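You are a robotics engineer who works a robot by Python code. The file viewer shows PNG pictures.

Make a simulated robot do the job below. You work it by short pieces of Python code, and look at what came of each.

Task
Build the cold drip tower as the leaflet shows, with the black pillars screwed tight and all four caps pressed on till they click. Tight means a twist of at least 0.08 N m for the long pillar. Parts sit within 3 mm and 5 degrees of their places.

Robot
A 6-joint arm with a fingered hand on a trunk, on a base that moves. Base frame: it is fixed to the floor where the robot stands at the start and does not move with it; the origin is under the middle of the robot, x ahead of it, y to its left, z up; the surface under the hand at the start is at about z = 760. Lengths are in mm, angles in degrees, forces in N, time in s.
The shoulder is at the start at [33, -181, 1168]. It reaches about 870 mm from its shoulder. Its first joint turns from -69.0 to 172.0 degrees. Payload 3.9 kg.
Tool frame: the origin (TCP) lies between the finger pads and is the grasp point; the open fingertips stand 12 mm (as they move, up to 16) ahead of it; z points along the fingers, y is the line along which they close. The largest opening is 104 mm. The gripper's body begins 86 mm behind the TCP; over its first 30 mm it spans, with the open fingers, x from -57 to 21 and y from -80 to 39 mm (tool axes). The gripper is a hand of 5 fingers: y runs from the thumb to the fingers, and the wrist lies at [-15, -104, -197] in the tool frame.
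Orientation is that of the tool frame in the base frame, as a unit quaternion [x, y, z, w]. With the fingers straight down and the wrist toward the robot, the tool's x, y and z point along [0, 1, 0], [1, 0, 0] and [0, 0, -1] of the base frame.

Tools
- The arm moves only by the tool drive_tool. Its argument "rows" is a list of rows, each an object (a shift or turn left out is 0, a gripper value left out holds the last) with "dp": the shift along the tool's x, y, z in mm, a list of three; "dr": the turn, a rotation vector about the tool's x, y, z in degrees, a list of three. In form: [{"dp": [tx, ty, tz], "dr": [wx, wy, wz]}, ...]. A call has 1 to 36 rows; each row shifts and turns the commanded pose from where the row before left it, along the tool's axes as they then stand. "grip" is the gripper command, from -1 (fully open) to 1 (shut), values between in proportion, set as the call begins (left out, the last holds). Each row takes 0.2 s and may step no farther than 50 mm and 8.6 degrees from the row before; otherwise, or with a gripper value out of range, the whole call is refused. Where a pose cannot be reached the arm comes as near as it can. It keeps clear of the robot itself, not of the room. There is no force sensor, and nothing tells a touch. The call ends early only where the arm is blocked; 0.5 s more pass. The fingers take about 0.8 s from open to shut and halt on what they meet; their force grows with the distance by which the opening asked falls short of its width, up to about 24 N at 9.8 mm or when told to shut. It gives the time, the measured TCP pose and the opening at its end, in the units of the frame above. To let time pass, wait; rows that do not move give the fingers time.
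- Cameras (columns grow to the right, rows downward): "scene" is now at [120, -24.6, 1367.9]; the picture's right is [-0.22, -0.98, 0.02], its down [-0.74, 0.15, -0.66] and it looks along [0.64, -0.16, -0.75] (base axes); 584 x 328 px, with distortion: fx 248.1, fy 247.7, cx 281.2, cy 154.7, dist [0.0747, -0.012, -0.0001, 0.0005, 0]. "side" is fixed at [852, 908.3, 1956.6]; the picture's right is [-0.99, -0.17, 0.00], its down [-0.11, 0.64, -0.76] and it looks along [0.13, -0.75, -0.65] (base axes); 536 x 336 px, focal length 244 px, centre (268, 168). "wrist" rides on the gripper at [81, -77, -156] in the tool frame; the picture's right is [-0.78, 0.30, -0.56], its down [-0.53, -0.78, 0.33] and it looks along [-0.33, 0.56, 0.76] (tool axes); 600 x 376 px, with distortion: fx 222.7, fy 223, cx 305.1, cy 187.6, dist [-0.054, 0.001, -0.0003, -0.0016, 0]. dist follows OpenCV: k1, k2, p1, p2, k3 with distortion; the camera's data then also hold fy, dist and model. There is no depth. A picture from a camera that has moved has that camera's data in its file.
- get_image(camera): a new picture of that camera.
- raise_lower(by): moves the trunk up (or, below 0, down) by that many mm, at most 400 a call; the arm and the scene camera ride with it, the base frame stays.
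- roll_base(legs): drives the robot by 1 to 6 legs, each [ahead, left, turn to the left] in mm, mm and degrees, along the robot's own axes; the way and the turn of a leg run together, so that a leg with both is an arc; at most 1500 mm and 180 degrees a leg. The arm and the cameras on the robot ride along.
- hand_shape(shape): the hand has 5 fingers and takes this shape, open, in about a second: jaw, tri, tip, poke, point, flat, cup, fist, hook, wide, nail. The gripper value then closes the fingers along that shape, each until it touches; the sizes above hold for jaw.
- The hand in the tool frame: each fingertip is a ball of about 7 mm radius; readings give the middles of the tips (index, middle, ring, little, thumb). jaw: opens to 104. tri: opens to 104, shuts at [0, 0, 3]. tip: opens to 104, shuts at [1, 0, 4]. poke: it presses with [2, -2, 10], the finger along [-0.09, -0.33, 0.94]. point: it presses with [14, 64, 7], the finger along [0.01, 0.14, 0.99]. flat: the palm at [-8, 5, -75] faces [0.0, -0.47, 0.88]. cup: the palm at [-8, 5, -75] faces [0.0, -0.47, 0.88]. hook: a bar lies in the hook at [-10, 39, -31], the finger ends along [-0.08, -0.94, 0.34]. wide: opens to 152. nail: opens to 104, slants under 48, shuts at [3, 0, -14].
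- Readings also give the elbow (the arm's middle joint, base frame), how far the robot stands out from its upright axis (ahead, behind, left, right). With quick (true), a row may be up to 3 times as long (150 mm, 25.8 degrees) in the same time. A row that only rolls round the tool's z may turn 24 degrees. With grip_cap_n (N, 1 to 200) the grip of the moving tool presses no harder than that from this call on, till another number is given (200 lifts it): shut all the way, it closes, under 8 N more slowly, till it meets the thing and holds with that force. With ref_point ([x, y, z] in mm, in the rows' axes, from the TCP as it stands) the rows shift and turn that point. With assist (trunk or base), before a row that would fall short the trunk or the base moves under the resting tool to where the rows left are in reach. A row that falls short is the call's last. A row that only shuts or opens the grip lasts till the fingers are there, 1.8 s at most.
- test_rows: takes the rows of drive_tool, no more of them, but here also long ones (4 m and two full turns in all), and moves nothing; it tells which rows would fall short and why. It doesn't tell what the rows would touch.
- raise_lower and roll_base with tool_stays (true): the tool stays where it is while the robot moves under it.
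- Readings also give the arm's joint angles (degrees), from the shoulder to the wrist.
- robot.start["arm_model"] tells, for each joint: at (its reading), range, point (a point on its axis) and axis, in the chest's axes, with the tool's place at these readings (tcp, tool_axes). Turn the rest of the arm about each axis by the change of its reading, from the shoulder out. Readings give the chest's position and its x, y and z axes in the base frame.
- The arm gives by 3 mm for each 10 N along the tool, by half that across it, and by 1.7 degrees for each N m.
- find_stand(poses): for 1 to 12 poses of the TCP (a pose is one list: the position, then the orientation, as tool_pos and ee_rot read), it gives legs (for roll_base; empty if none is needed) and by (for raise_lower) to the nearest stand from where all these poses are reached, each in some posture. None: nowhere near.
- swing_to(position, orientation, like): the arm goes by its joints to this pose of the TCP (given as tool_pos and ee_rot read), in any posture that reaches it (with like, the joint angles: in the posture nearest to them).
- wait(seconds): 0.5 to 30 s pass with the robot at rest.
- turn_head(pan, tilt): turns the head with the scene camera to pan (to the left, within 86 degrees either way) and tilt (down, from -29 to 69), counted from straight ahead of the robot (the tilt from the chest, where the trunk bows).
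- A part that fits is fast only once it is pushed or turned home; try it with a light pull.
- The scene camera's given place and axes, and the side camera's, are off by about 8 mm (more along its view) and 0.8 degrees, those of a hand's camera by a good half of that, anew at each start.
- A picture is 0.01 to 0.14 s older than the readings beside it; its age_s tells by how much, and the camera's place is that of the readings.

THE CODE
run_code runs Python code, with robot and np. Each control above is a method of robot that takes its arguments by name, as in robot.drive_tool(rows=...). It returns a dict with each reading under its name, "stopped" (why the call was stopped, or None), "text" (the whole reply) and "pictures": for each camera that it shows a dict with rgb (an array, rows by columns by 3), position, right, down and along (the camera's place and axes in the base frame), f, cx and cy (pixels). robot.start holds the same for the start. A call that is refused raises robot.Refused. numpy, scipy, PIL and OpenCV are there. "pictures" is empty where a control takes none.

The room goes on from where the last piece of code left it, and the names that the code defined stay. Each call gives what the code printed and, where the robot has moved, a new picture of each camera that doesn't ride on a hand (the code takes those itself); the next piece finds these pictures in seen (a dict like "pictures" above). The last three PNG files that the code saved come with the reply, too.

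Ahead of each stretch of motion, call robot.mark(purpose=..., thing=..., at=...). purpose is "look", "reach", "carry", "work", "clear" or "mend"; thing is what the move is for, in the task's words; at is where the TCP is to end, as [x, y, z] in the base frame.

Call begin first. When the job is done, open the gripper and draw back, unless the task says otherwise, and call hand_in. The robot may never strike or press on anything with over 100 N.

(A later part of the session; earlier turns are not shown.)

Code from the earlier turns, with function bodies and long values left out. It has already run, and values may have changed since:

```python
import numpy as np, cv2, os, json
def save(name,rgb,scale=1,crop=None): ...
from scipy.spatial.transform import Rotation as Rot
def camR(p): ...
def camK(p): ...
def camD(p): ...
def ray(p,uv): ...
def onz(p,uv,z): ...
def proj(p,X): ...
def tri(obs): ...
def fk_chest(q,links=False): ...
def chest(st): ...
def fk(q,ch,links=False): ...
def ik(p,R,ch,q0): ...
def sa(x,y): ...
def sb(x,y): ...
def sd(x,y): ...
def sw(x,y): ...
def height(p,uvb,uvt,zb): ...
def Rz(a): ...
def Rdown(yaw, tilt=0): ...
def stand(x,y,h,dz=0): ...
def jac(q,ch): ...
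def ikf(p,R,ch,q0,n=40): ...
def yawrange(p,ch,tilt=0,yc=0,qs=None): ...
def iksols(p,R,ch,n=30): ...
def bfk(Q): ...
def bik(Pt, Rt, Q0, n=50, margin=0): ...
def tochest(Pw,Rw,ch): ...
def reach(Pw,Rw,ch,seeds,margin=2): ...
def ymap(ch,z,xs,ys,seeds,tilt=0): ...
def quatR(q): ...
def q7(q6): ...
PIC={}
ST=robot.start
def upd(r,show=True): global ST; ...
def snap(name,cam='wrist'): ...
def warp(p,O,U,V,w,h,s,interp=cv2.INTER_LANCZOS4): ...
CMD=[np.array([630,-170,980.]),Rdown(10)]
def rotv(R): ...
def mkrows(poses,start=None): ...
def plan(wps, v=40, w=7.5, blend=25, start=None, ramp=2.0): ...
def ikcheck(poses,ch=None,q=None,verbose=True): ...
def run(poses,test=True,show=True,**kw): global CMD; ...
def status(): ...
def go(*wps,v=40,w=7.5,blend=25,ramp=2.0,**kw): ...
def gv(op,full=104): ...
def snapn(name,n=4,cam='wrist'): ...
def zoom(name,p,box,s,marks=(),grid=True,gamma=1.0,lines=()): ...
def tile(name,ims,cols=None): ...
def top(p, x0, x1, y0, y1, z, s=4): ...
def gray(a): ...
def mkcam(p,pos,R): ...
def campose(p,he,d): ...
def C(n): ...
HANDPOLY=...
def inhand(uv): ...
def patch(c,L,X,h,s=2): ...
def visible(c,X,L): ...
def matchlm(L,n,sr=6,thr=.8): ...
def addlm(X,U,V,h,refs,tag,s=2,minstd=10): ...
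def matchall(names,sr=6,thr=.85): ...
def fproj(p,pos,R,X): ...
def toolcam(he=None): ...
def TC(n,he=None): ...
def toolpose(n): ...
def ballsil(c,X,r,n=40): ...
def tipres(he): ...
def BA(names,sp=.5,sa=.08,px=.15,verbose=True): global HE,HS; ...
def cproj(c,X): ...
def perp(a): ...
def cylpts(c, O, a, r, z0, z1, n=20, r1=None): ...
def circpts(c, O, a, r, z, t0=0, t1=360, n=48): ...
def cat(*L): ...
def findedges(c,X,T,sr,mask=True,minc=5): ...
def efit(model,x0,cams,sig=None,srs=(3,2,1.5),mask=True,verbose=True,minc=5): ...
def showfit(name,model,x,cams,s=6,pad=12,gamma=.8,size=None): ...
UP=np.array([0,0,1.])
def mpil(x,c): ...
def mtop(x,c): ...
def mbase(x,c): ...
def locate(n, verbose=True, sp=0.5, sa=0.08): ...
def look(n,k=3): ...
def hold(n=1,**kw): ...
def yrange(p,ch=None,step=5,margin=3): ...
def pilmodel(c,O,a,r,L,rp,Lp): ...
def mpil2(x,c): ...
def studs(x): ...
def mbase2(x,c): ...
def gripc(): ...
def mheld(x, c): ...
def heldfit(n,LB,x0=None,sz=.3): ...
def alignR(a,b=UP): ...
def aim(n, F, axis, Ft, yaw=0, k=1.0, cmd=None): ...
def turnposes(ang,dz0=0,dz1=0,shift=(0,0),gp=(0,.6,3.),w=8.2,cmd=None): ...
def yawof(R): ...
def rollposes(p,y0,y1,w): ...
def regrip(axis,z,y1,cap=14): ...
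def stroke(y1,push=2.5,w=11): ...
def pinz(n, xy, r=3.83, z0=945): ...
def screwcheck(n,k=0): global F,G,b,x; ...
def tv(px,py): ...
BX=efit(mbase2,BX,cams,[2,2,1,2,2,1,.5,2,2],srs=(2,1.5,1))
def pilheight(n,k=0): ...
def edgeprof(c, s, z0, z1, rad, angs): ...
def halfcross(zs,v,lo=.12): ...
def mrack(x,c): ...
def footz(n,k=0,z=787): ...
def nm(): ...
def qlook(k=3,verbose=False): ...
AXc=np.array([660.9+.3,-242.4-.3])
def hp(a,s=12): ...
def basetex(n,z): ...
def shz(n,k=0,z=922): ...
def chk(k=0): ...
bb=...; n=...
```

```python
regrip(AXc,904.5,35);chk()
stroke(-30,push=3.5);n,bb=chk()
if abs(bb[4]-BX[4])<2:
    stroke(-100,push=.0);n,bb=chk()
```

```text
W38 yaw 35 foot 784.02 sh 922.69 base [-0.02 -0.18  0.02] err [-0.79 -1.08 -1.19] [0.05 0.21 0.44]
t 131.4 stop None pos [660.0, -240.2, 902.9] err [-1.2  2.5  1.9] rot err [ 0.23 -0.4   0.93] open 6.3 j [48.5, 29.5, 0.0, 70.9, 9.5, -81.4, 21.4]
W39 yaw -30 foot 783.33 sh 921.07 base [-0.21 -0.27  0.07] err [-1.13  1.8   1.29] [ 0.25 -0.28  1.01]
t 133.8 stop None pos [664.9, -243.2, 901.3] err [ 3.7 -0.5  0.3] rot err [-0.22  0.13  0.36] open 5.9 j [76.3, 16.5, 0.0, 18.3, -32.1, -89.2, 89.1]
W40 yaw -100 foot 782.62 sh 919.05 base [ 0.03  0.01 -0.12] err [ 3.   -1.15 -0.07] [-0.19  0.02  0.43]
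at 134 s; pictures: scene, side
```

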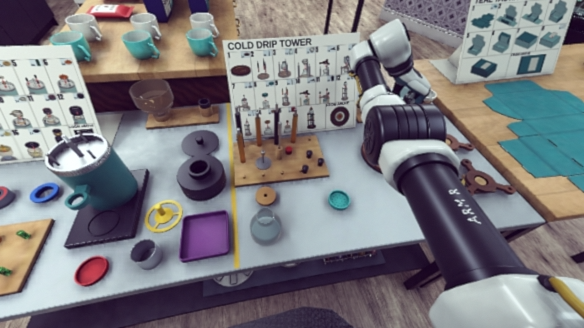

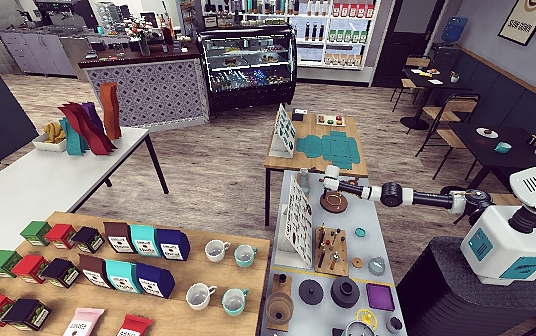

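```python
tile('a.png',[zoom(None,PIC[k],(235,200,350,270),7,gamma=.8) for k in('W37','W38','W39','W40')],2)
for k in('W37','W38','W39','W40'): print(np.array(PIC[k]['st']['fingertips'])[[0,1,4]].tolist())
```

```text
[[8.9, 7.9, 3.7], [-9.4, 8.6, 4.1], [-1.1, -12.7, 2.3]]
[[8.5, 10.7, 4.3], [-7.8, 10.1, 3.6], [0.2, -12.1, 2.9]]
[[9.1, 7.7, 3.7], [-8.4, 10.8, 4.5], [-7.0, -9.2, 2.3]]
[[8.2, 6.3, 2.9], [-10.5, 10.8, 2.8], [9.3, -4.2, 1.7]]
at 134 s; pictures: a.png
```

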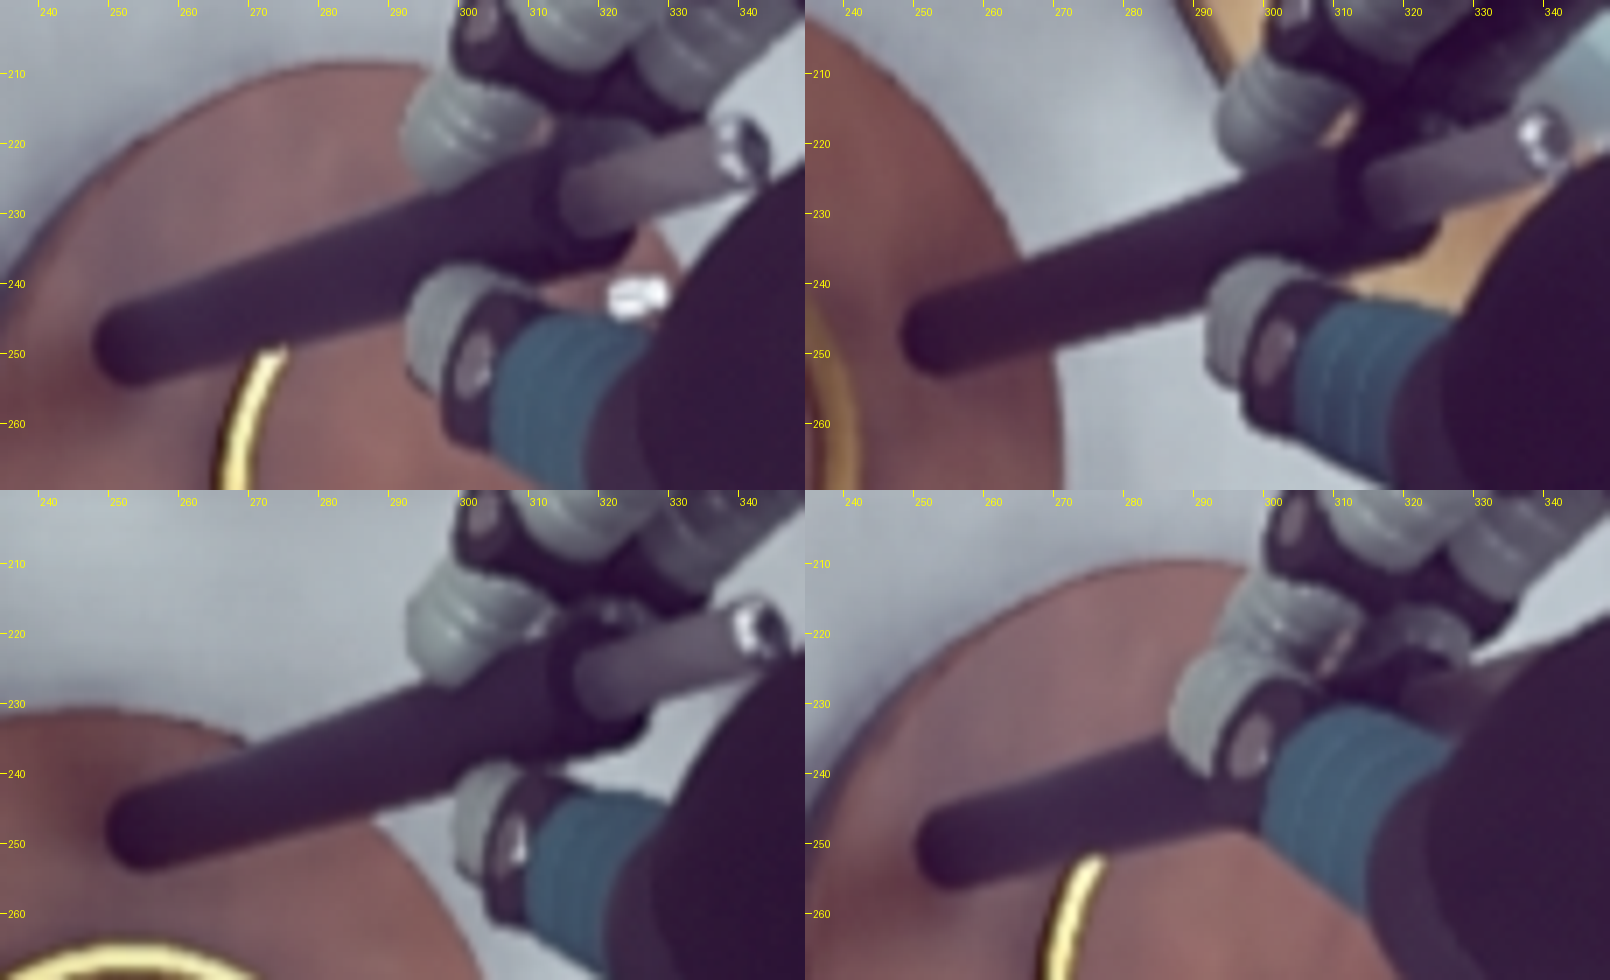

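```python
def tips(): return np.array(ST['fingertips'])[[0,1,4]].tolist()
hold(1,grip=gv(32))
regrip(AXc,904.5,25,cap=200);chk();print(tips())
stroke(-5,push=2.5,w=6);n,bb=chk();print(tips())
tile('a.png',[zoom(None,PIC[k],(235,200,350,270),7,gamma=.8) for k in('W41',n)],2)
```

```text
t 135.1 stop None pos [662.6, -242.3, 900.6] err [ 1.4  0.4 -0.4] rot err [0.12 0.1  0.48] open 33.1 j [76.4, 16.4, 0.0, 18.0, -31.9, -89.3, 89.1]
W41 yaw 25 foot 783.64 sh 920.34 base [-0.23 -0.02  0.12] err [-1.27  0.09 -0.94] [-0.02  0.15  0.47]
[[9.2, 7.8, 4.5], [-8.9, 10.6, 4.0], [-0.3, -11.9, 3.1]]
t 142.2 stop None pos [662.9, -241.8, 902.2] err [1.7 0.9 0.2] rot err [-0.25 -0.07  0.54] open 5.2 j [49.2, 35.0, 0.0, 69.5, 29.4, -79.3, -3.6]
W42 yaw -5 foot 782.92 sh 921.08 base [-0.44  0.18 -0.02] err [-0.93  0.57  1.17] [-0.28 -0.15  0.91]
[[7.4, 8.2, 3.2], [-4.9, 11.3, 4.1], [-2.6, -13.0, 2.1]]
at 142 s; pictures: scene, side, a.png
```

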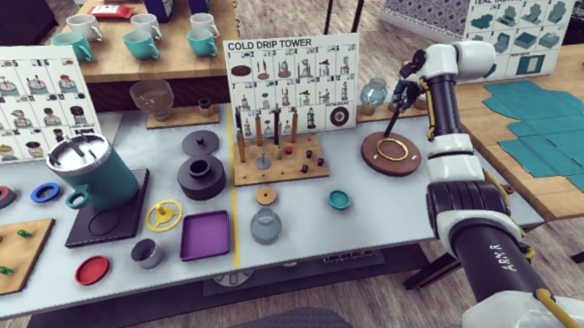

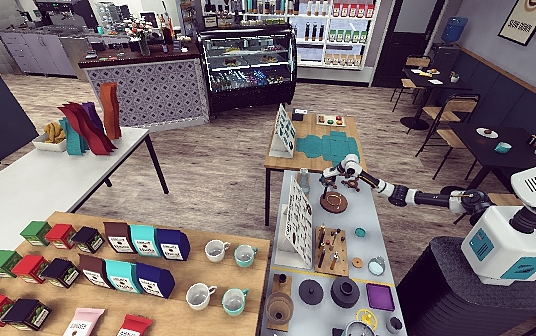

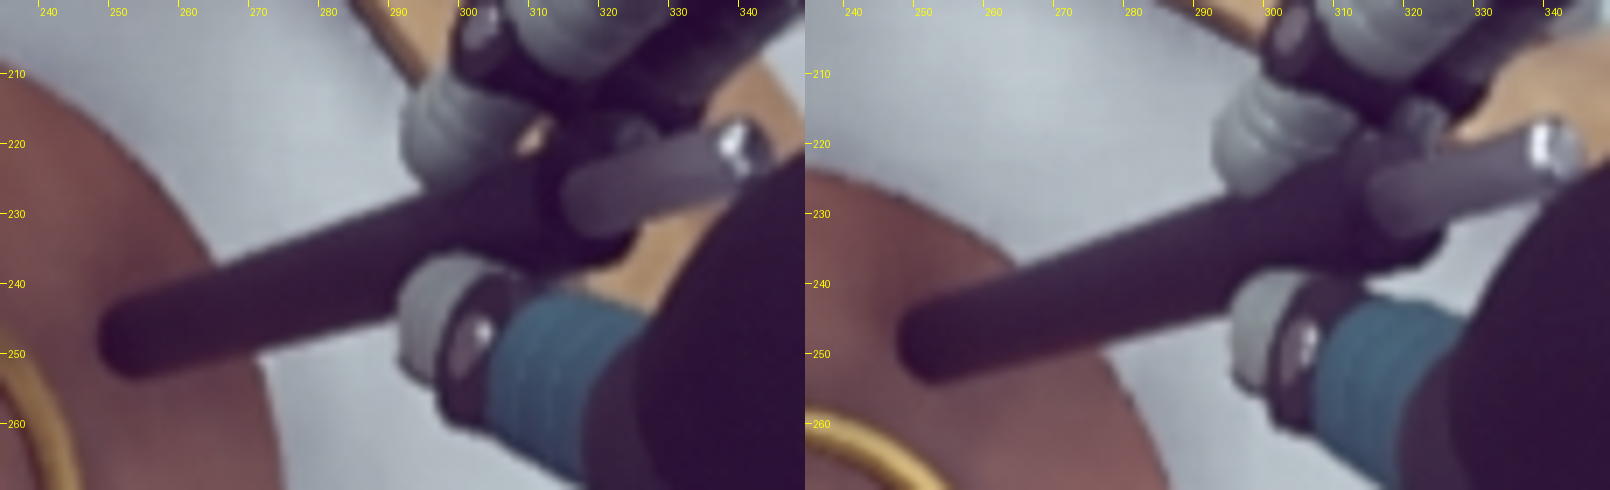

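```python
stroke(-30,push=0,w=6);n1,bb=chk();print(tips())
robot.mark(purpose='clear',thing='black pillar',at=[*AXc,965])
hold(1,grip=gv(40));n2,bb=chk()
print('spring',rotv(toolpose(n2)[1]@toolpose(n1)[1].T))
tile('a.png',[zoom(None,PIC[k],(235,200,350,270),7,gamma=.8) for k in(n1,n2)],2)
```

```text
t 144.1 stop None pos [661.4, -240.7, 902.3] err [0.2 2.  0.3] rot err [ 0.11 -0.2   0.77] open 4.5 j [48.8, 29.3, 0.0, 70.5, 9.1, -81.6, 21.3]
W43 yaw -30 foot 783.09 sh 921.3 base [-0.18 -0.08  0.  ] err [-0.26  1.86  0.78] [ 0.06 -0.05  0.83]
[[8.8, 6.1, 2.9], [-7.7, 10.9, 3.8], [-6.6, -10.0, 2.6]]
t 145.7 stop None pos [660.9, -242.4, 902.7] err [-0.3  0.3  0.7] rot err [0.   0.   0.41] open 41.2 j [49.0, 29.2, 0.0, 70.3, 8.7, -81.7, 21.4]
W44 yaw -30 foot 783.39 sh 922.27 base [-0.49 -0.14  0.03] err [-0.21  0.93  0.89] [0.02 0.2  0.47]
spring [-0.04  0.24 -0.36]
at 146 s; pictures: scene, side, a.png
```

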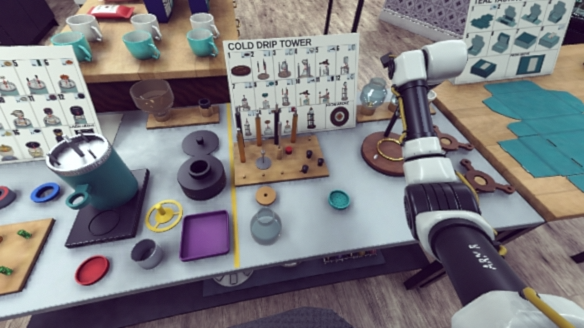

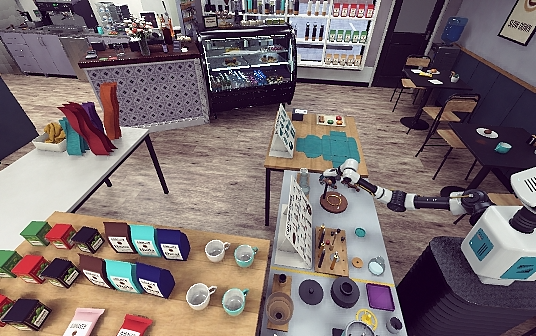

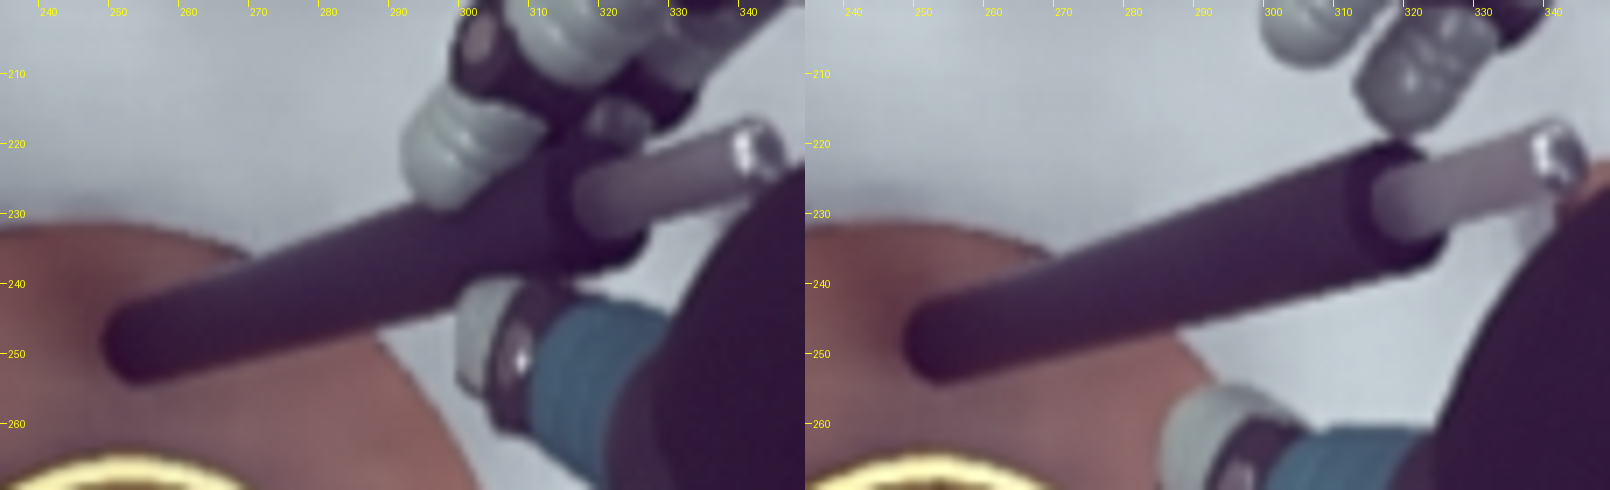

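```python
def approach(Xt,R,via=(),above=25,grip=None,v=40,w=7.5,name=None,**kw):
    # go to a point above the target, look, and take the pose error out on the last stretch
    Xt=np.array(Xt,float);ps=plan(list(via)+[(Xt+[0,0,above],R)],v=v,w=w,blend=18)
    wv,mm=ikcheck(ps);assert wv<.5
    if grip is not None: kw['grip']=grip
    run(ps,**kw);n=qlook(verbose=True);return n
def finish(n,Xt,R=None,v=12,**kw):
    tp,tR=toolpose(n);Rn=CMD[1] if R is None else R@tR.T@CMD[1]
    return go((CMD[0]+np.array(Xt,float)-tp,Rn),v=v,**kw)
def rackpil(x0,names,r=7.5,L=122):
    def m(x,c): return cylpts(c,[x[0],x[1],771],[x[3]/100,x[4]/100,1],x[2],10,L,25)
    x=efit(m,[*x0,r,0,0],[C(n) for n in names],[3,3,.3,1,1],srs=(3,2,1.5));return np.array([x[0]+x[3]*L/100,x[1]+x[4]*L/100])
p2=rackpil((682.6,122.2),['W1','W2','W3','W4']);print(p2)
R=Rdown(20);g=np.r_[p2,894]-R@np.array([0,.7,0])
robot.mark(purpose='reach',thing='black pillar',at=g.tolist())
n=approach(g,R,via=[(np.r_[CMD[0][:2],972],CMD[1]),(g+[0,0,78],R)],above=22)
p2=rackpil(p2,['W1','W2','W3','W4',n]);g=np.r_[p2,894]-R@np.array([0,.7,0]);print(p2)
finish(n,g,grip=gv(28))
hold(1,grip=1,grip_cap_n=14);print(tips())
n=qlook(verbose=True);tp,tR=toolpose(n);LB=tp[2]-771.9;print(LB)
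x,F,G=heldfit(n,LB)
zoom('a.png',PIC[n],(220,170,360,300),6,gamma=.8);
```

```text
fit [682.78 122.37   7.54  -0.31  -0.31] sd [0.19 0.15 0.03 0.24 0.19] n [40, 50, 50, 50] med 0.13
[682.4  121.99]
ik worst 0.02 margin 16.6 end [ 52.  -6.  79.   3. -90. -11.]
t 149.2 stop None pos [680.4, 124.8, 914.7] err [-1.34  3.05 -1.3 ] rot err [-0.12  0.23  0.36] open 41.1 j [51.9, -7.0, 0.0, 79.9, 2.3, -90.6, -11.4]
W45: 26 lm, corr [-0.13  0.06 -0.78 -0.02  0.04  0.03] med 0.15 tool [678.11 122.42 915.13] vs cmd [-3.63  0.67 -0.87] [-0.25  0.12  0.48]
fit [682.46 122.09   7.5    0.02  -0.03] sd [0.12 0.09 0.03 0.16 0.11] n [40, 50, 50, 50, 41] med 0.15
[682.48 122.06]
t 150.4 stop None pos [683.1, 121.6, 896.2] err [-2.36  0.45  1.33] rot err [-0.09  0.07  0.36] open 24.8 j [50.7, -6.6, 0.0, 78.0, 2.6, -87.6, -11.7]
t 151.6 stop None pos [683.2, 121.8, 896.3] err [-2.26  0.65  1.43] rot err [-0.09  0.07  0.36] open 5.2 j [50.7, -6.7, 0.0, 78.0, 2.6, -87.6, -11.7]
[[8.6, 7.6, 4.5], [-8.5, 9.9, 4.7], [-0.1, -14.0, 2.9]]
W46: 28 lm, corr [-0.57 -0.9  -0.68  0.01  0.1   0.05] med 0.20 tool [681.68 121.71 895.35] vs cmd [-3.78  0.56  0.48] [-0.23  0.15  0.46]
123.44580502466931
fit [ -0.66  -0.42   1.25   0.65 123.47   7.43] sd [0.37 0.31 0.17 0.15 0.3  0.05] n [70] med 0.08
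grip centre [-1.26 -0.98  4.03] foot [681.52 122.62 771.87] top [681.51 120.93 892.35] lean deg [-0.01 -0.8 ]
at 152 s; pictures: scene, side, a.png
```

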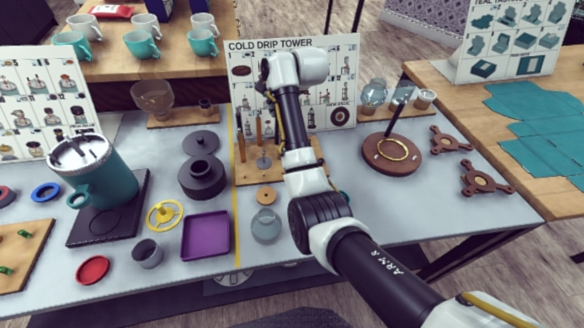

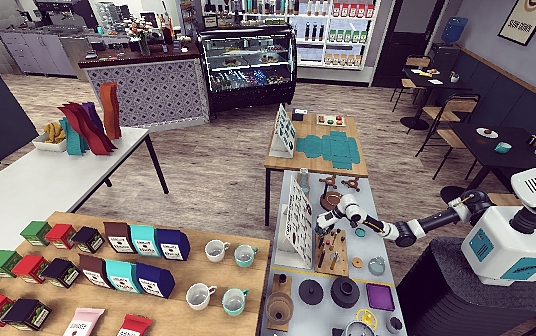

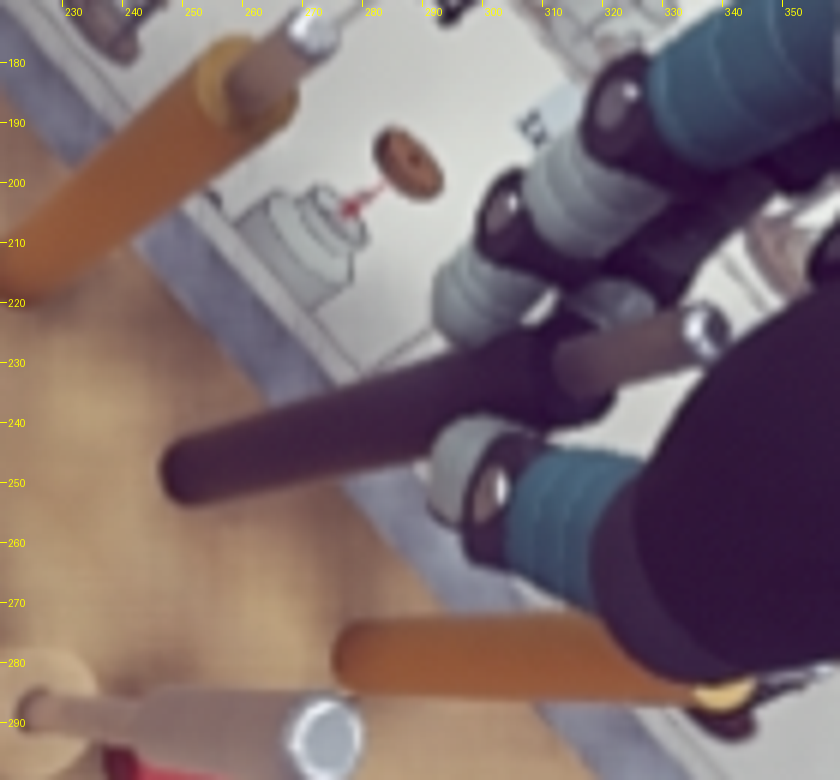

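```python
S=studs(BX);k=2;R1=Rdown(65);print(yrange((*S[2][:2],908)),yrange((*S[2][:2],930)))
z0=CMD[0][2]
wp=[(CMD[0]+[0,0,52],CMD[1]),(np.array([590,25,z0+54]),Rdown(30)),(np.array([S[k][0],S[k][1],z0+54]),R1),(np.array([S[k][0],S[k][1],807+LB]),R1)]
ps=plan(wp,v=32,blend=14);ikcheck(ps);print([np.round(p).tolist() for p,_ in ps[:7]])
robot.mark(purpose='carry',thing='black pillar',at=[*S[k][:2],911])
run(ps)
def overstud(n,k,x0=None):
    x,F,G=heldfit(n,LB,x0)
    bb=efit(mbase2,BX,[C(n)],[2,2,.01,.01,.3,.01,.01,.01,.01],srs=(2,1.5),verbose=False);s=studs(bb)[k];print('stud',s[:2],'foot-stud',F-s)
    return x,F,G,s
n=qlook(verbose=True);x,F,G,s=overstud(n,k)
showfit('a.png',mheld,x,[TC(n)],7,20)
```

```text
[(-105, 70)] [(-95, 70)]
ik worst 0.05 margin 4.5 end [  64.   48.   45.   64. -109.  -80.]
[[685.0, 121.0, 907.0], [685.0, 121.0, 932.0], [671.0, 106.0, 947.0], [649.0, 84.0, 948.0], [627.0, 63.0, 948.0], [606.0, 41.0, 949.0], [589.0, 16.0, 949.0]]
t 155.7 stop None pos [554.9, -285.6, 930.9] err [ 0.5  -2.77  0.45] rot err [0.02 0.11 0.29] open 4.8 j [62.6, 47.9, 0.0, 48.4, 65.1, -109.8, -77.8]
W47: 103 lm, corr [-0.5   0.89 -0.49  0.03  0.11 -0.01] med 0.10 tool [ 554.38 -285.26  929.96] vs cmd [-0.03 -2.44 -0.49] [-0.04  0.07  0.16]
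fit [ -0.4    0.67  -2.76  -4.21 123.51   7.07] sd [0.35 0.34 0.17 0.16 0.3  0.05] n [70] med 0.15
grip centre [-1.18 -0.4   3.93] foot [ 554.97 -290.32  806.46] top [ 555.01 -284.83  926.96] lean deg [0.02 2.61]
stud [ 554.36 -282.56] foot-stud [  0.61  -7.76 806.46]
at 156 s; pictures: scene, side, a.png
```

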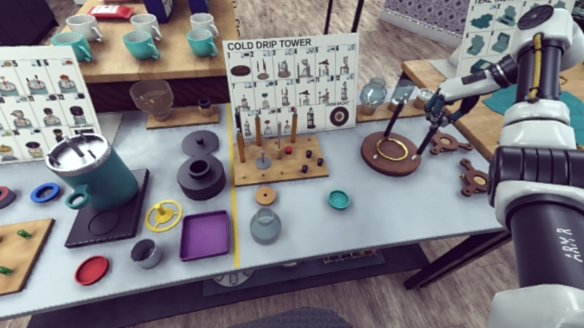

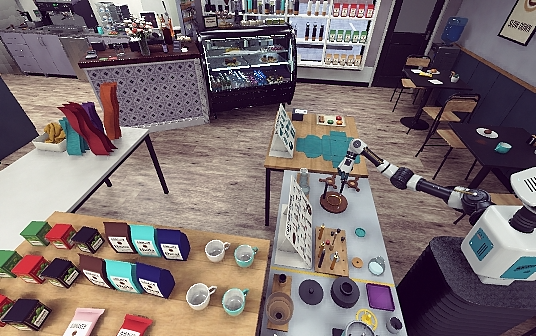

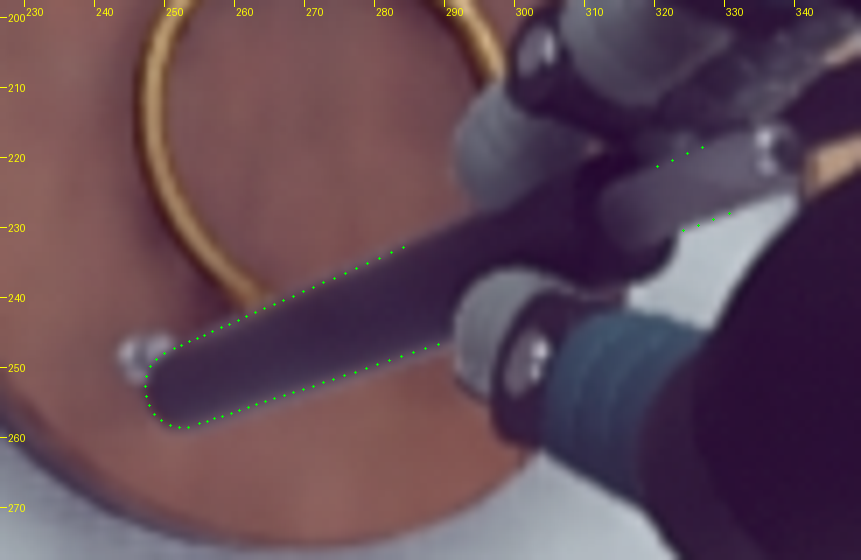

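```python
ps=plan([aim(n,F,G-F,[s[0],s[1],801],yaw=-3)],v=10);ikcheck(ps);run(ps)
n=qlook();x,F,G,s=overstud(n,k,x)
if np.linalg.norm((F-s)[:2])>.6:
    go(aim(n,F,G-F,[s[0],s[1],798],k=0),v=10);n=qlook();x,F,G,s=overstud(n,k,x)
if np.linalg.norm((F-s)[:2])<.9:
    d=s-F;go((CMD[0]+[d[0],d[1],796.5-F[2]],CMD[1]),(CMD[0]+[d[0],d[1],787-F[2]],CMD[1]),v=4,ramp=0,blend=0)
    n=qlook(verbose=True);x,F,G,s=overstud(n,k,x)
showfit('a.png',mheld,x,[TC(n)],7,20)
```

```text
ik worst 0.0 margin 6.6 end [  60.   49.   49.   69. -107.  -75.]
t 157.4 stop None pos [553.3, -281.4, 925.7] err [-0.41 -0.74  0.61] rot err [-0.13  0.13  0.35] open 4.2 j [59.8, 49.4, 0.0, 50.0, 69.9, -107.7, -74.2]
fit [  0.32   1.28  -1.06  -5.33 123.54   6.9 ] sd [0.34 0.35 0.16 0.16 0.3  0.05] n [70] med 0.13
grip centre [0.59 0.13 4.27] foot [ 551.26 -282.17  801.18] top [ 552.94 -281.08  921.89] lean deg [0.8  0.51]
stud [ 554.6  -282.76] foot-stud [ -3.34   0.6  801.18]
t 158.1 stop None pos [557.1, -281.7, 921.2] err [ 0.04 -0.44 -0.71] rot err [0.12 0.18 0.35] open 4.3 j [61.5, 48.4, 0.0, 47.5, 68.0, -107.5, -75.7]
fit [  0.45   1.23  -1.02  -5.56 123.53   6.93] sd [0.34 0.35 0.16 0.16 0.3  0.05] n [70] med 0.14
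grip centre [0.59 0.13 4.27] foot [ 555.4  -281.87  798.3 ] top [ 557.11 -280.73  919.01] lean deg [0.81 0.54]
stud [ 554.51 -282.54] foot-stud [  0.89   0.67 798.3 ]
at 158 s; pictures: scene, side, a.png
```

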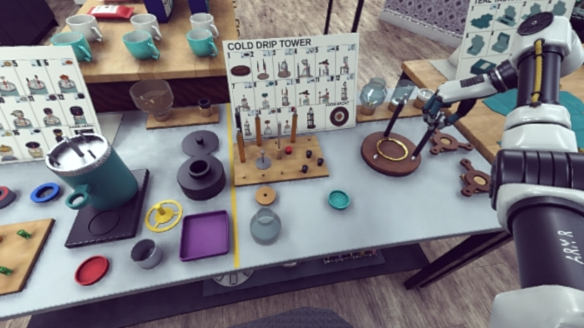

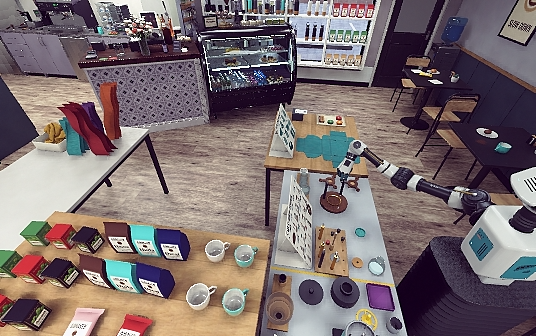

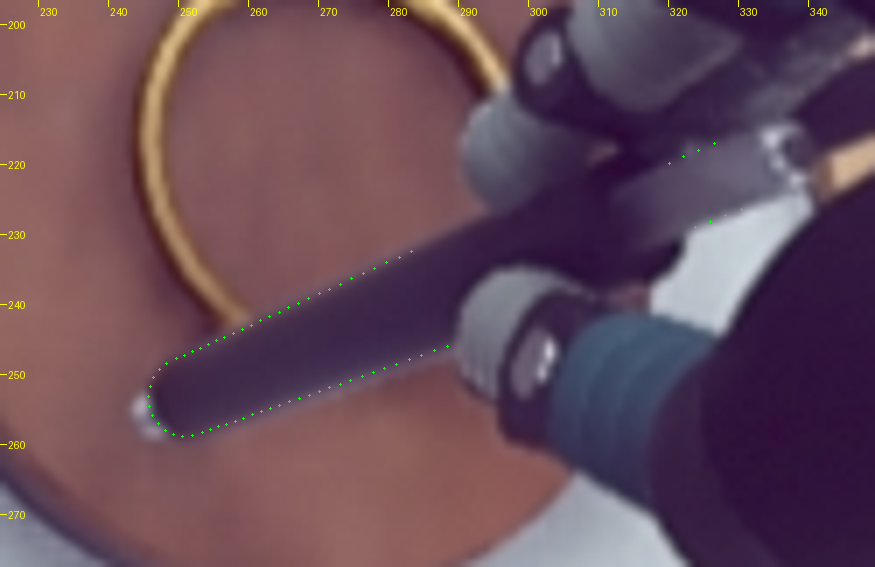

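```python
d=s-F;go((CMD[0]+[d[0],d[1],797-F[2]],CMD[1]),(CMD[0]+[d[0],d[1],787-F[2]],CMD[1]),v=3.5,ramp=0,blend=0)
n=qlook(verbose=True);x,F,G,s=overstud(n,k,x)
showfit('a.png',mheld,x,[TC(n)],7,20)
```

```text
t 159.2 stop None pos [555.8, -283.8, 912.6] err [-0.37 -1.87  1.98] rot err [-0.05 -0.01  0.34] open 4.6 j [60.1, 48.6, 0.0, 47.4, 68.5, -106.5, -76.5]
W50: 106 lm, corr [ 0.18  0.16 -0.64  0.01  0.08 -0.09] med 0.09 tool [ 554.35 -283.49  911.98] vs cmd [-1.82 -1.56  1.37] [-0.07  0.08  0.33]
fit [  0.05   0.68  -1.79  -4.63 123.51   7.04] sd [0.35 0.35 0.16 0.16 0.3  0.05] n [70] med 0.14
grip centre [-0.22 -0.66  3.7 ] foot [ 553.92 -282.95  788.38] top [ 554.63 -282.73  909.02] lean deg [0.33 0.1 ]
stud [ 554.47 -282.56] foot-stud [ -0.55  -0.38 788.38]
at 159 s; pictures: scene, side, a.png
```

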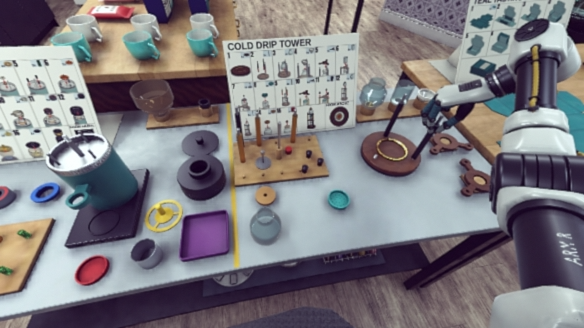

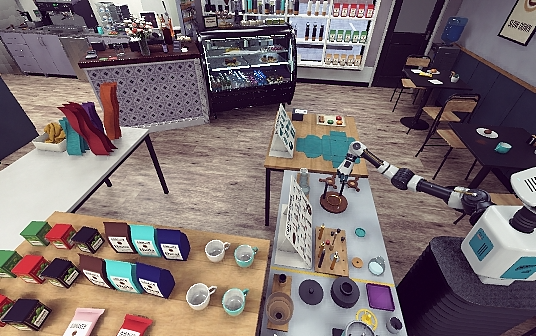

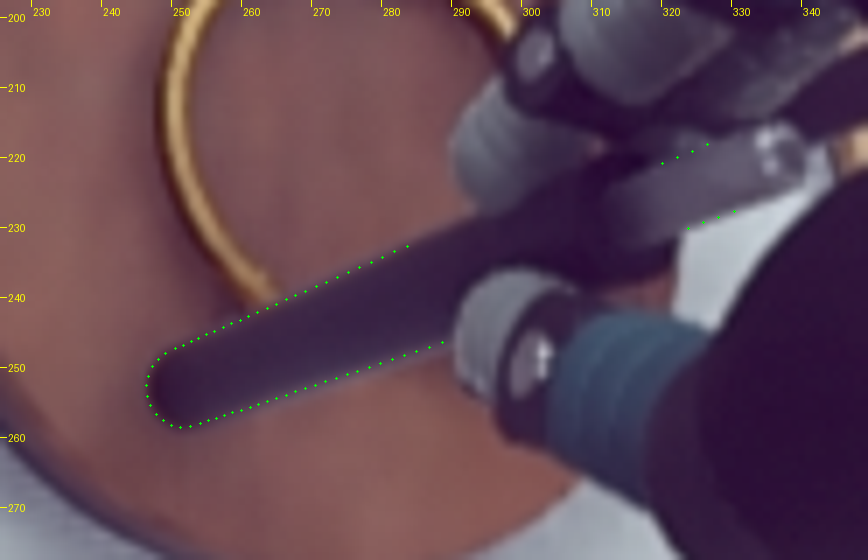

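```python
def thumbx(): return ST['fingertips'][4][0]
def regrip(axis,z,y1,cap=14,w=18):
    y0=yawof(CMD[1]);p=np.array([axis[0],axis[1],z])
    lean=np.linalg.norm(rotv(CMD[1]@Rdown(y0).T))>.05
    ps=([(CMD[0].copy(),CMD[1])] if lean else [])+[(p,Rdown(y0))]+rollposes(p,y0,y1,w)
    assert ikcheck(ps,verbose=False)[0]<.5
    run(ps,grip=gv(28),show=False)
    upd(robot.drive_tool(rows=[{'dp':[0,0,0]}],grip=1,grip_cap_n=cap),False)
def stroke(y1,push=2.5,w=13):
    y0=yawof(CMD[1]);p=CMD[0]-[0,0,push]
    ps=([(p,CMD[1])] if push else [])+rollposes(p,y0,y1,w)
    assert ikcheck(ps,verbose=False)[0]<.5
    run(ps,show=False)
AXc=S[k][:2]+[.5,-.2]
gp=np.array([0,.6,3.]);sh=AXc-(CMD[0]+CMD[1]@gp)[:2];print(sh)
y0=yawof(CMD[1]);ps=turnposes(-100-y0,dz0=-.5,dz1=-.6,shift=sh*.8);ikcheck(ps)
robot.mark(purpose='work',thing='black pillar',at=[*AXc,906])
run(ps);TOT=y0+100;n,bb=chk(k);print(TOT,tips())
for i in range(2):
    regrip(AXc,909.5-TOT/360*1.25,67);stroke(-100,push=2.5);TOT+=167;n,bb=chk(k);print(TOT,tips())
    if abs(thumbx())>3 or abs(bb[4]-BX[4])>2: break
save('w.png',PIC[n]['rgb'],2)
```

```text
[-1.56 -1.77]
ik worst 0.04 margin 4.5 end [  47.   27.   70.  -21. -111.   79.]
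t 163.7 stop None pos [553.5, -282.5, 911.5] err [-1.78 -0.55  1.98] rot err [-0.19 -0.14  0.22] open 3.8 j [46.5, 26.7, 0.0, 72.0, -21.5, -111.4, 78.5]
W51 yaw -100 foot 793.36 sh 924.18 base [1.93 2.12 1.79] err [-0.97  1.4   3.01] [-0.15 -0.15  0.29]
161.9775771818604 [[11.5, 8.3, 4.3], [-8.1, 9.4, 3.9], [2.0, -11.9, 2.9]]
W52 yaw -100 foot 791.54 sh 922.65 base [2.06 0.48 0.88] err [-0.1   1.2   1.61] [-0.34 -0.05  0.82]
328.9775771818604 [[9.4, 8.6, 4.8], [-8.9, 9.4, 2.3], [0.1, -11.6, 1.4]]
W53 yaw -100 foot 792.07 sh 923.14 base [2.08 0.25 1.23] err [0.05 1.67 1.59] [ 0.15 -0.1   0.67]
495.9775771818604 [[9.4, 11.2, 3.4], [-9.1, 10.0, 2.6], [-0.5, -11.0, 3.0]]
at 181 s; pictures: scene, side, w.png
```

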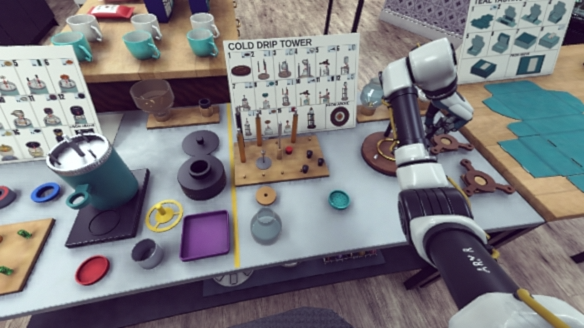

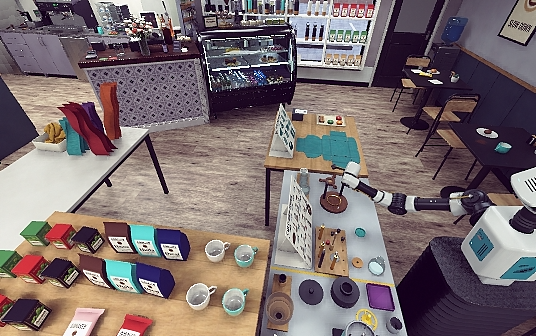

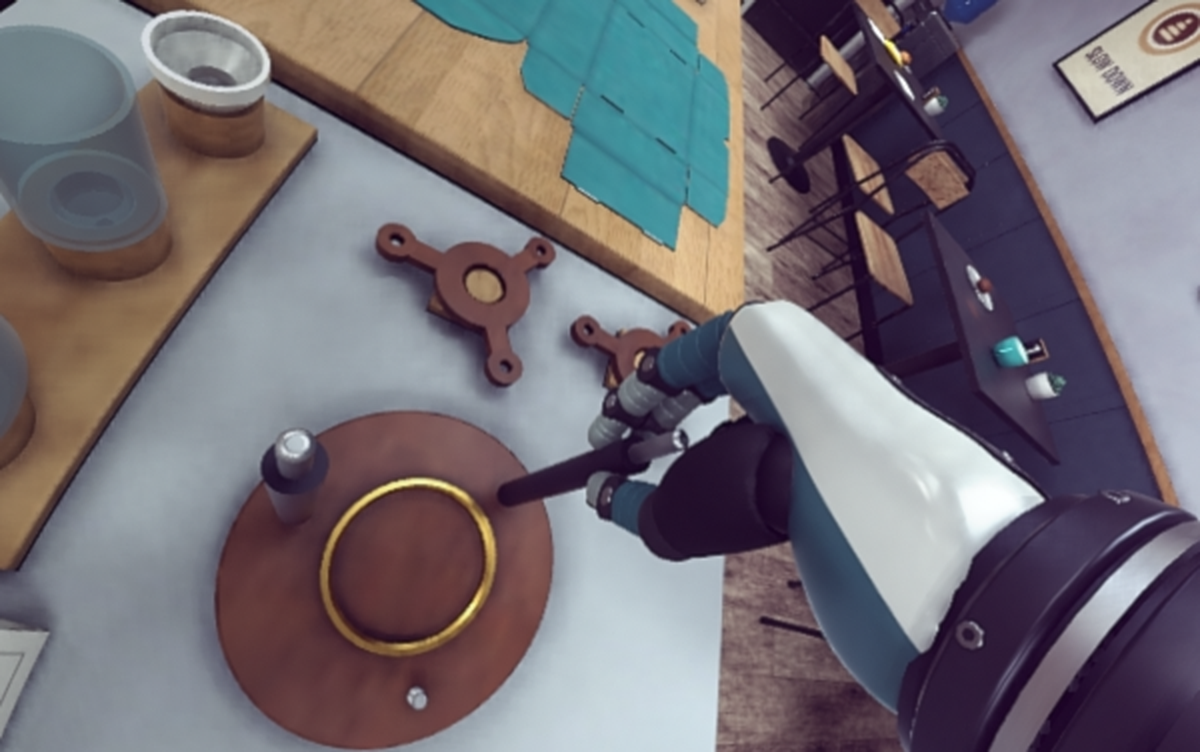

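```python
def mring(x,c): return cat(circpts(c,[x[0],x[1],0],UP,x[2],x[3],0,360,60),circpts(c,[x[0],x[1],0],UP,x[4],x[5],0,360,60))
xr=efit(mring,[596,-232,48,786.5,43,786.5],[C(n_) for n_ in('W2','W6','W7','W47','W50','W0')],[2,2,2,2,2,2],srs=(2,1.5,1))
for n_ in('W6','W44','W47','W50','W51','W52','W53'):
    locate(n_) if n_ in('W51','W52','W53') else None
    print(n_,efit(mring,xr,[C(n_)],[3,3,.01,.01,.01,.01],srs=(2,1.5,1),verbose=False)[:2])
showfit('a.png',mbase2,BX,[C('W53')],6,8)
```

```text
fit [ 596.01 -231.95   45.    791.22   41.87  785.51] sd [0.04 0.03 0.03 0.12 0.04 0.16] n [76, 115, 115, 69, 63, 120] med 0.2
W6 [ 596.   -231.98]
W44 [ 595.65 -231.92]
W47 [ 596.05 -232.07]
W50 [ 596.07 -231.98]
W51: 20 lm, corr [ 0.21 -0.25 -0.04 -0.04  0.03  0.02] med 0.25 tool [ 554.31 -280.55  912.53] vs cmd [-0.59  2.48  6.67] [-2.67 -0.81  0.31]
W51 [ 596.27 -231.36]
W52: 21 lm, corr [ 0.4   0.2  -0.34 -0.01 -0.04  0.18] med 0.38 tool [ 554.8  -281.83  908.05] vs cmd [-0.1   1.2   2.19] [-0.34 -0.05  0.82]
W52 [ 596.67 -232.11]
W53: 18 lm, corr [-0.1   0.11  0.27 -0.08 -0.01  0.11] med 0.40 tool [ 554.95 -281.35  907.45] vs cmd [0.05 1.67 1.59] [ 0.15 -0.1   0.67]
W53 [ 596.57 -232.63]
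at 181 s; pictures: a.png
```

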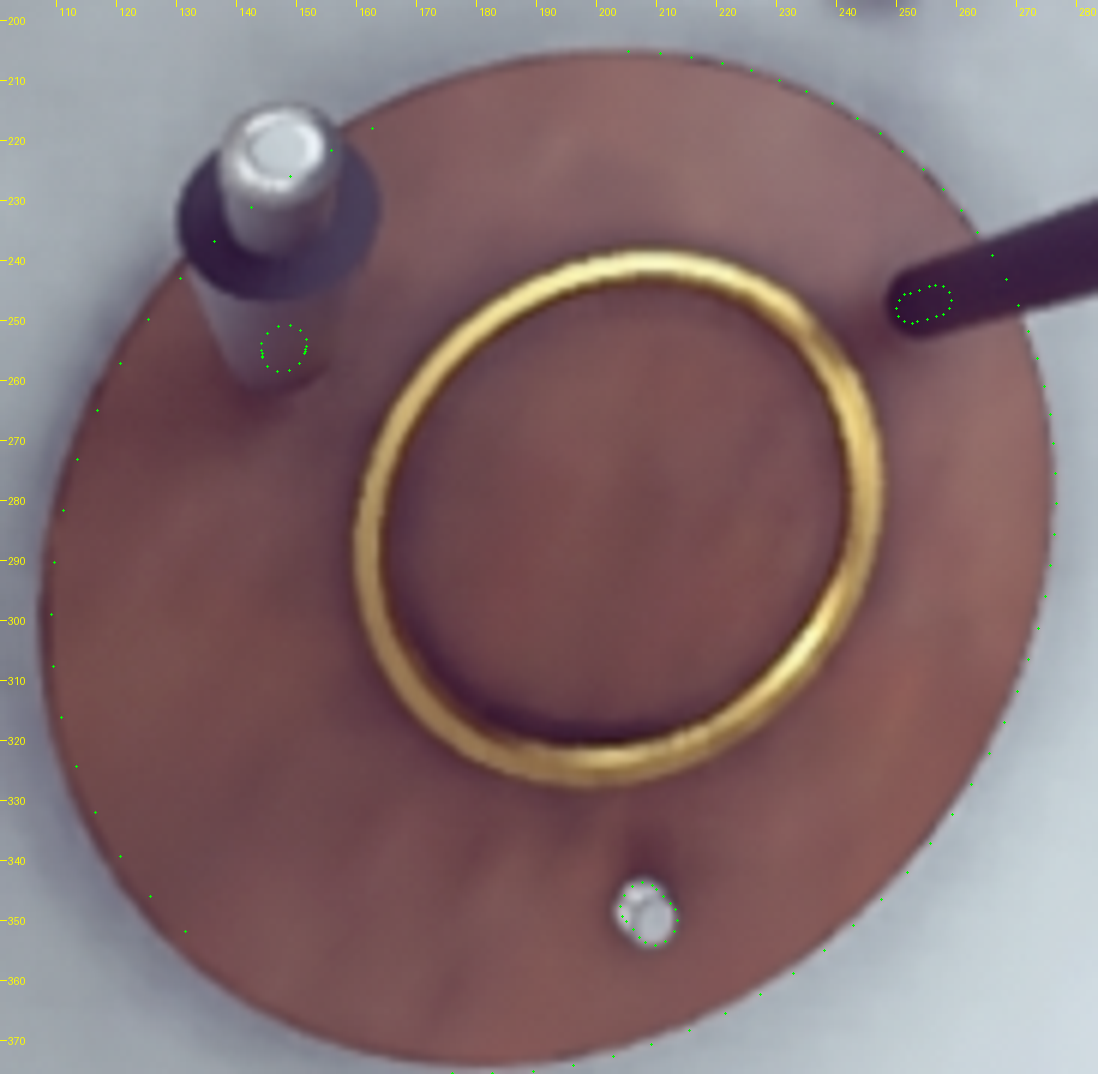

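```python
XR=xr.copy()
def chk(k):
    n=qlook(2);c=C(n);r=efit(mring,XR,[c],[4,4,.01,.01,.01,.01],srs=(3,2,1.5,1),verbose=False)[:2]-XR[:2];tp,tR=toolpose(n)
    print(n,'tot',round(TOT),'yaw',round(yawof(CMD[1])),'foot',round(halfcross(*edgeprof(c,studs(BX)[k][:2]+r,774,798,7.5,(-50,50))),2),'sh',shz(n,k),'ring',r,'err',tp-CMD[0],rotv(tR@CMD[1].T),'tips',[t[0] for t in tips()])
    return n,r
for i in range(5):
    regrip(AXc,909.5-TOT/360*1.25,67);stroke(-100,push=2.5);TOT+=167;n,r=chk(k)
    if abs(thumbx())>3 or np.abs(r).max()>2: break
```

```text
W54 tot 663 yaw -100 foot 786.78 sh 922.89 ring [0.05 0.43] err [-0.92  2.22  2.5 ] [0.17 0.14 0.7 ] tips [9.5, -8.9, -1.5]
W55 tot 830 yaw -100 foot 786.08 sh 921.96 ring [0.22 0.22] err [-0.76  1.88  1.56] [-0.28 -0.1   0.38] tips [8.7, -9.2, 0.5]
W56 tot 997 yaw -100 foot 784.82 sh 920.72 ring [0.15 0.38] err [-1.19  1.78  1.89] [-0.22  0.05  0.47] tips [8.7, -8.0, -0.4]
W57 tot 1164 yaw -100 foot 784.63 sh 921.93 ring [ 0.19 -0.07] err [-0.51  1.12  1.55] [-0.04 -0.02  0.09] tips [9.3, -9.8, 0.0]
W58 tot 1331 yaw -100 foot 784.06 sh 921.33 ring [-0.48  0.17] err [-1.53  1.25  1.98] [0.02 0.18 0.37] tips [9.2, -10.1, -0.7]
at 220 s; pictures: scene, side
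```

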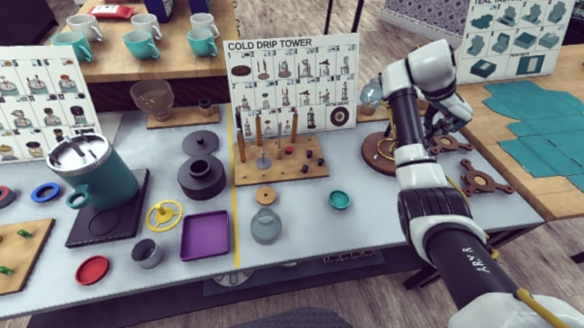

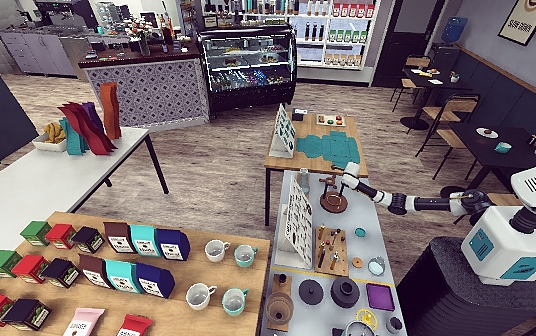

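```python
def finalturn(k,ya,yb,first,z):
    global TOT
    regrip(AXc,z,ya,cap=200);y=ya;st_=first;push=2.5
    while y>yb:
        y1=max(yb,y-st_);stroke(y1,push=push,w=11);TOT+=y-y1;y=y1;push=0;n,r=chk(k)
        tx=thumbx()
        if abs(tx)>5 or np.abs(r).max()>2: return True,n
        st_=18 if tx<-2 else 35
    return False,n
ok,n=finalturn(k,67,-100,100,909.5-TOT/360*1.25);print(ok)
if not ok: ok,n=finalturn(k,67,-100,40,909.5-TOT/360*1.25);print(ok)
zoom('a.png',PIC[n],(235,200,350,270),6,gamma=.8);
```

```text
W59 tot 1431 yaw -33 foot 783.26 sh 920.72 ring [0.34 0.59] err [-3.06  1.5   2.05] [-0.19 -0.24 -0.01] tips [8.8, -9.6, 1.8]
W60 tot 1466 yaw -68 foot 784.12 sh 921.7 ring [0.08 0.34] err [-0.35  3.29  2.87] [-0.37  0.16  0.57] tips [6.8, -9.7, -2.7]
W61 tot 1484 yaw -86 foot 784.11 sh 920.76 ring [0.36 0.15] err [0.42 2.83 2.26] [-0.26  0.11  0.21] tips [9.3, -8.9, -4.2]
W62 tot 1498 yaw -100 foot 784.48 sh 921.42 ring [0.18 0.27] err [-0.58  4.38  2.85] [0.08 0.47 0.51] tips [12.6, -10.0, -5.3]
True
at 232 s; pictures: scene, side, a.png
```

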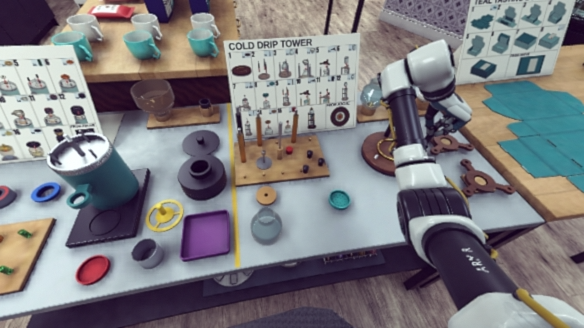

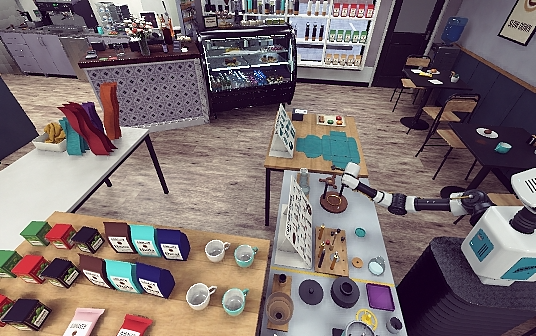

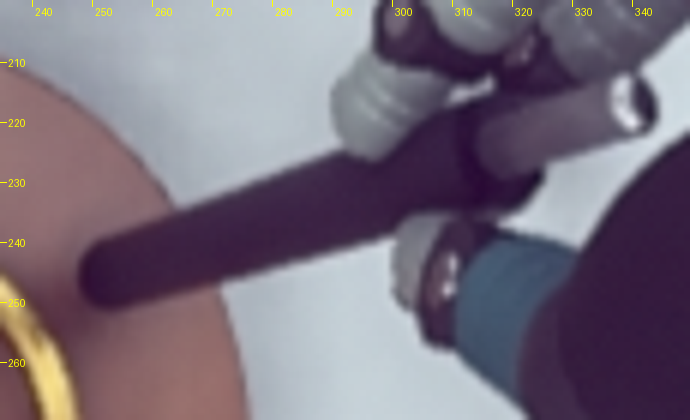

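```python
def farrot(n1,n2):
    # rotation of the hand between two near pictures, from distant features
    a=gray(PIC[n1]['rgb']);b_=gray(PIC[n2]['rgb']);b_=(b_-b_.mean())/b_.std()*a.std()+a.mean()
    a=np.clip(a,0,255).astype(np.uint8);b_=np.clip(b_,0,255).astype(np.uint8)
    m=np.zeros_like(a);m[5:235,380:595]=255;cv2.fillPoly(m,[HANDPOLY+np.array([6,-6])],0)
    pts=cv2.goodFeaturesToTrack(a,150,.02,5,mask=m);p2,ok,_=cv2.calcOpticalFlowPyrLK(a,b_,pts,None,winSize=(15,15),maxLevel=1)
    ok=ok.ravel()>0;c=C(n1);d1=ray(c,pts[ok,0]);d2=ray(c,p2[ok,0]);far=d1[:,2]>-.35
    d1,d2=d1[far],d2[far]
    for i in range(3):
        r,_=Rot.align_vectors(d1,d2);e=np.linalg.norm(r.apply(d2)-d1,axis=1);kp=e<2.5*np.median(e);d1,d2=d1[kp],d2[kp]
    return np.degrees(r.as_rotvec()),len(d1)
n1=n
robot.mark(purpose='clear',thing='black pillar',at=[*AXc,975])
hold(1,grip=gv(40));n2,r=chk(k)
print('spring',rotv(toolpose(n2)[1]@toolpose(n1)[1].T),farrot(n1,n2),'first pillar',farrot('W43','W44'))
print(yrange((682.5,234,894)),yrange((682.5,234,972)),yrange((682.5,234,947)))
```

```text
t 233.6 stop None pos [554.9, -283.3, 902.9] err [-0.   -0.27  0.52] rot err [0.02 0.23 0.13] open 41.2 j [47.5, 27.4, 0.0, 69.4, -18.6, -111.3, 78.5]
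W63 tot 1498 yaw -100 foot 783.69 sh 923.0 ring [ 0.42 -0.14] err [ 0.22 -0.65  0.81] [-0.04  0.3   0.18] tips [9.0, -9.5, 0.2]
spring [-0.12 -0.17 -0.34] (array([-0.02, -0.19, -0.26]), 95) first pillar (array([-0.06,  0.14, -0.33]), 138)
[(20, 85)] [(25, 90)] [(25, 90)]
at 234 s; pictures: scene, side
```

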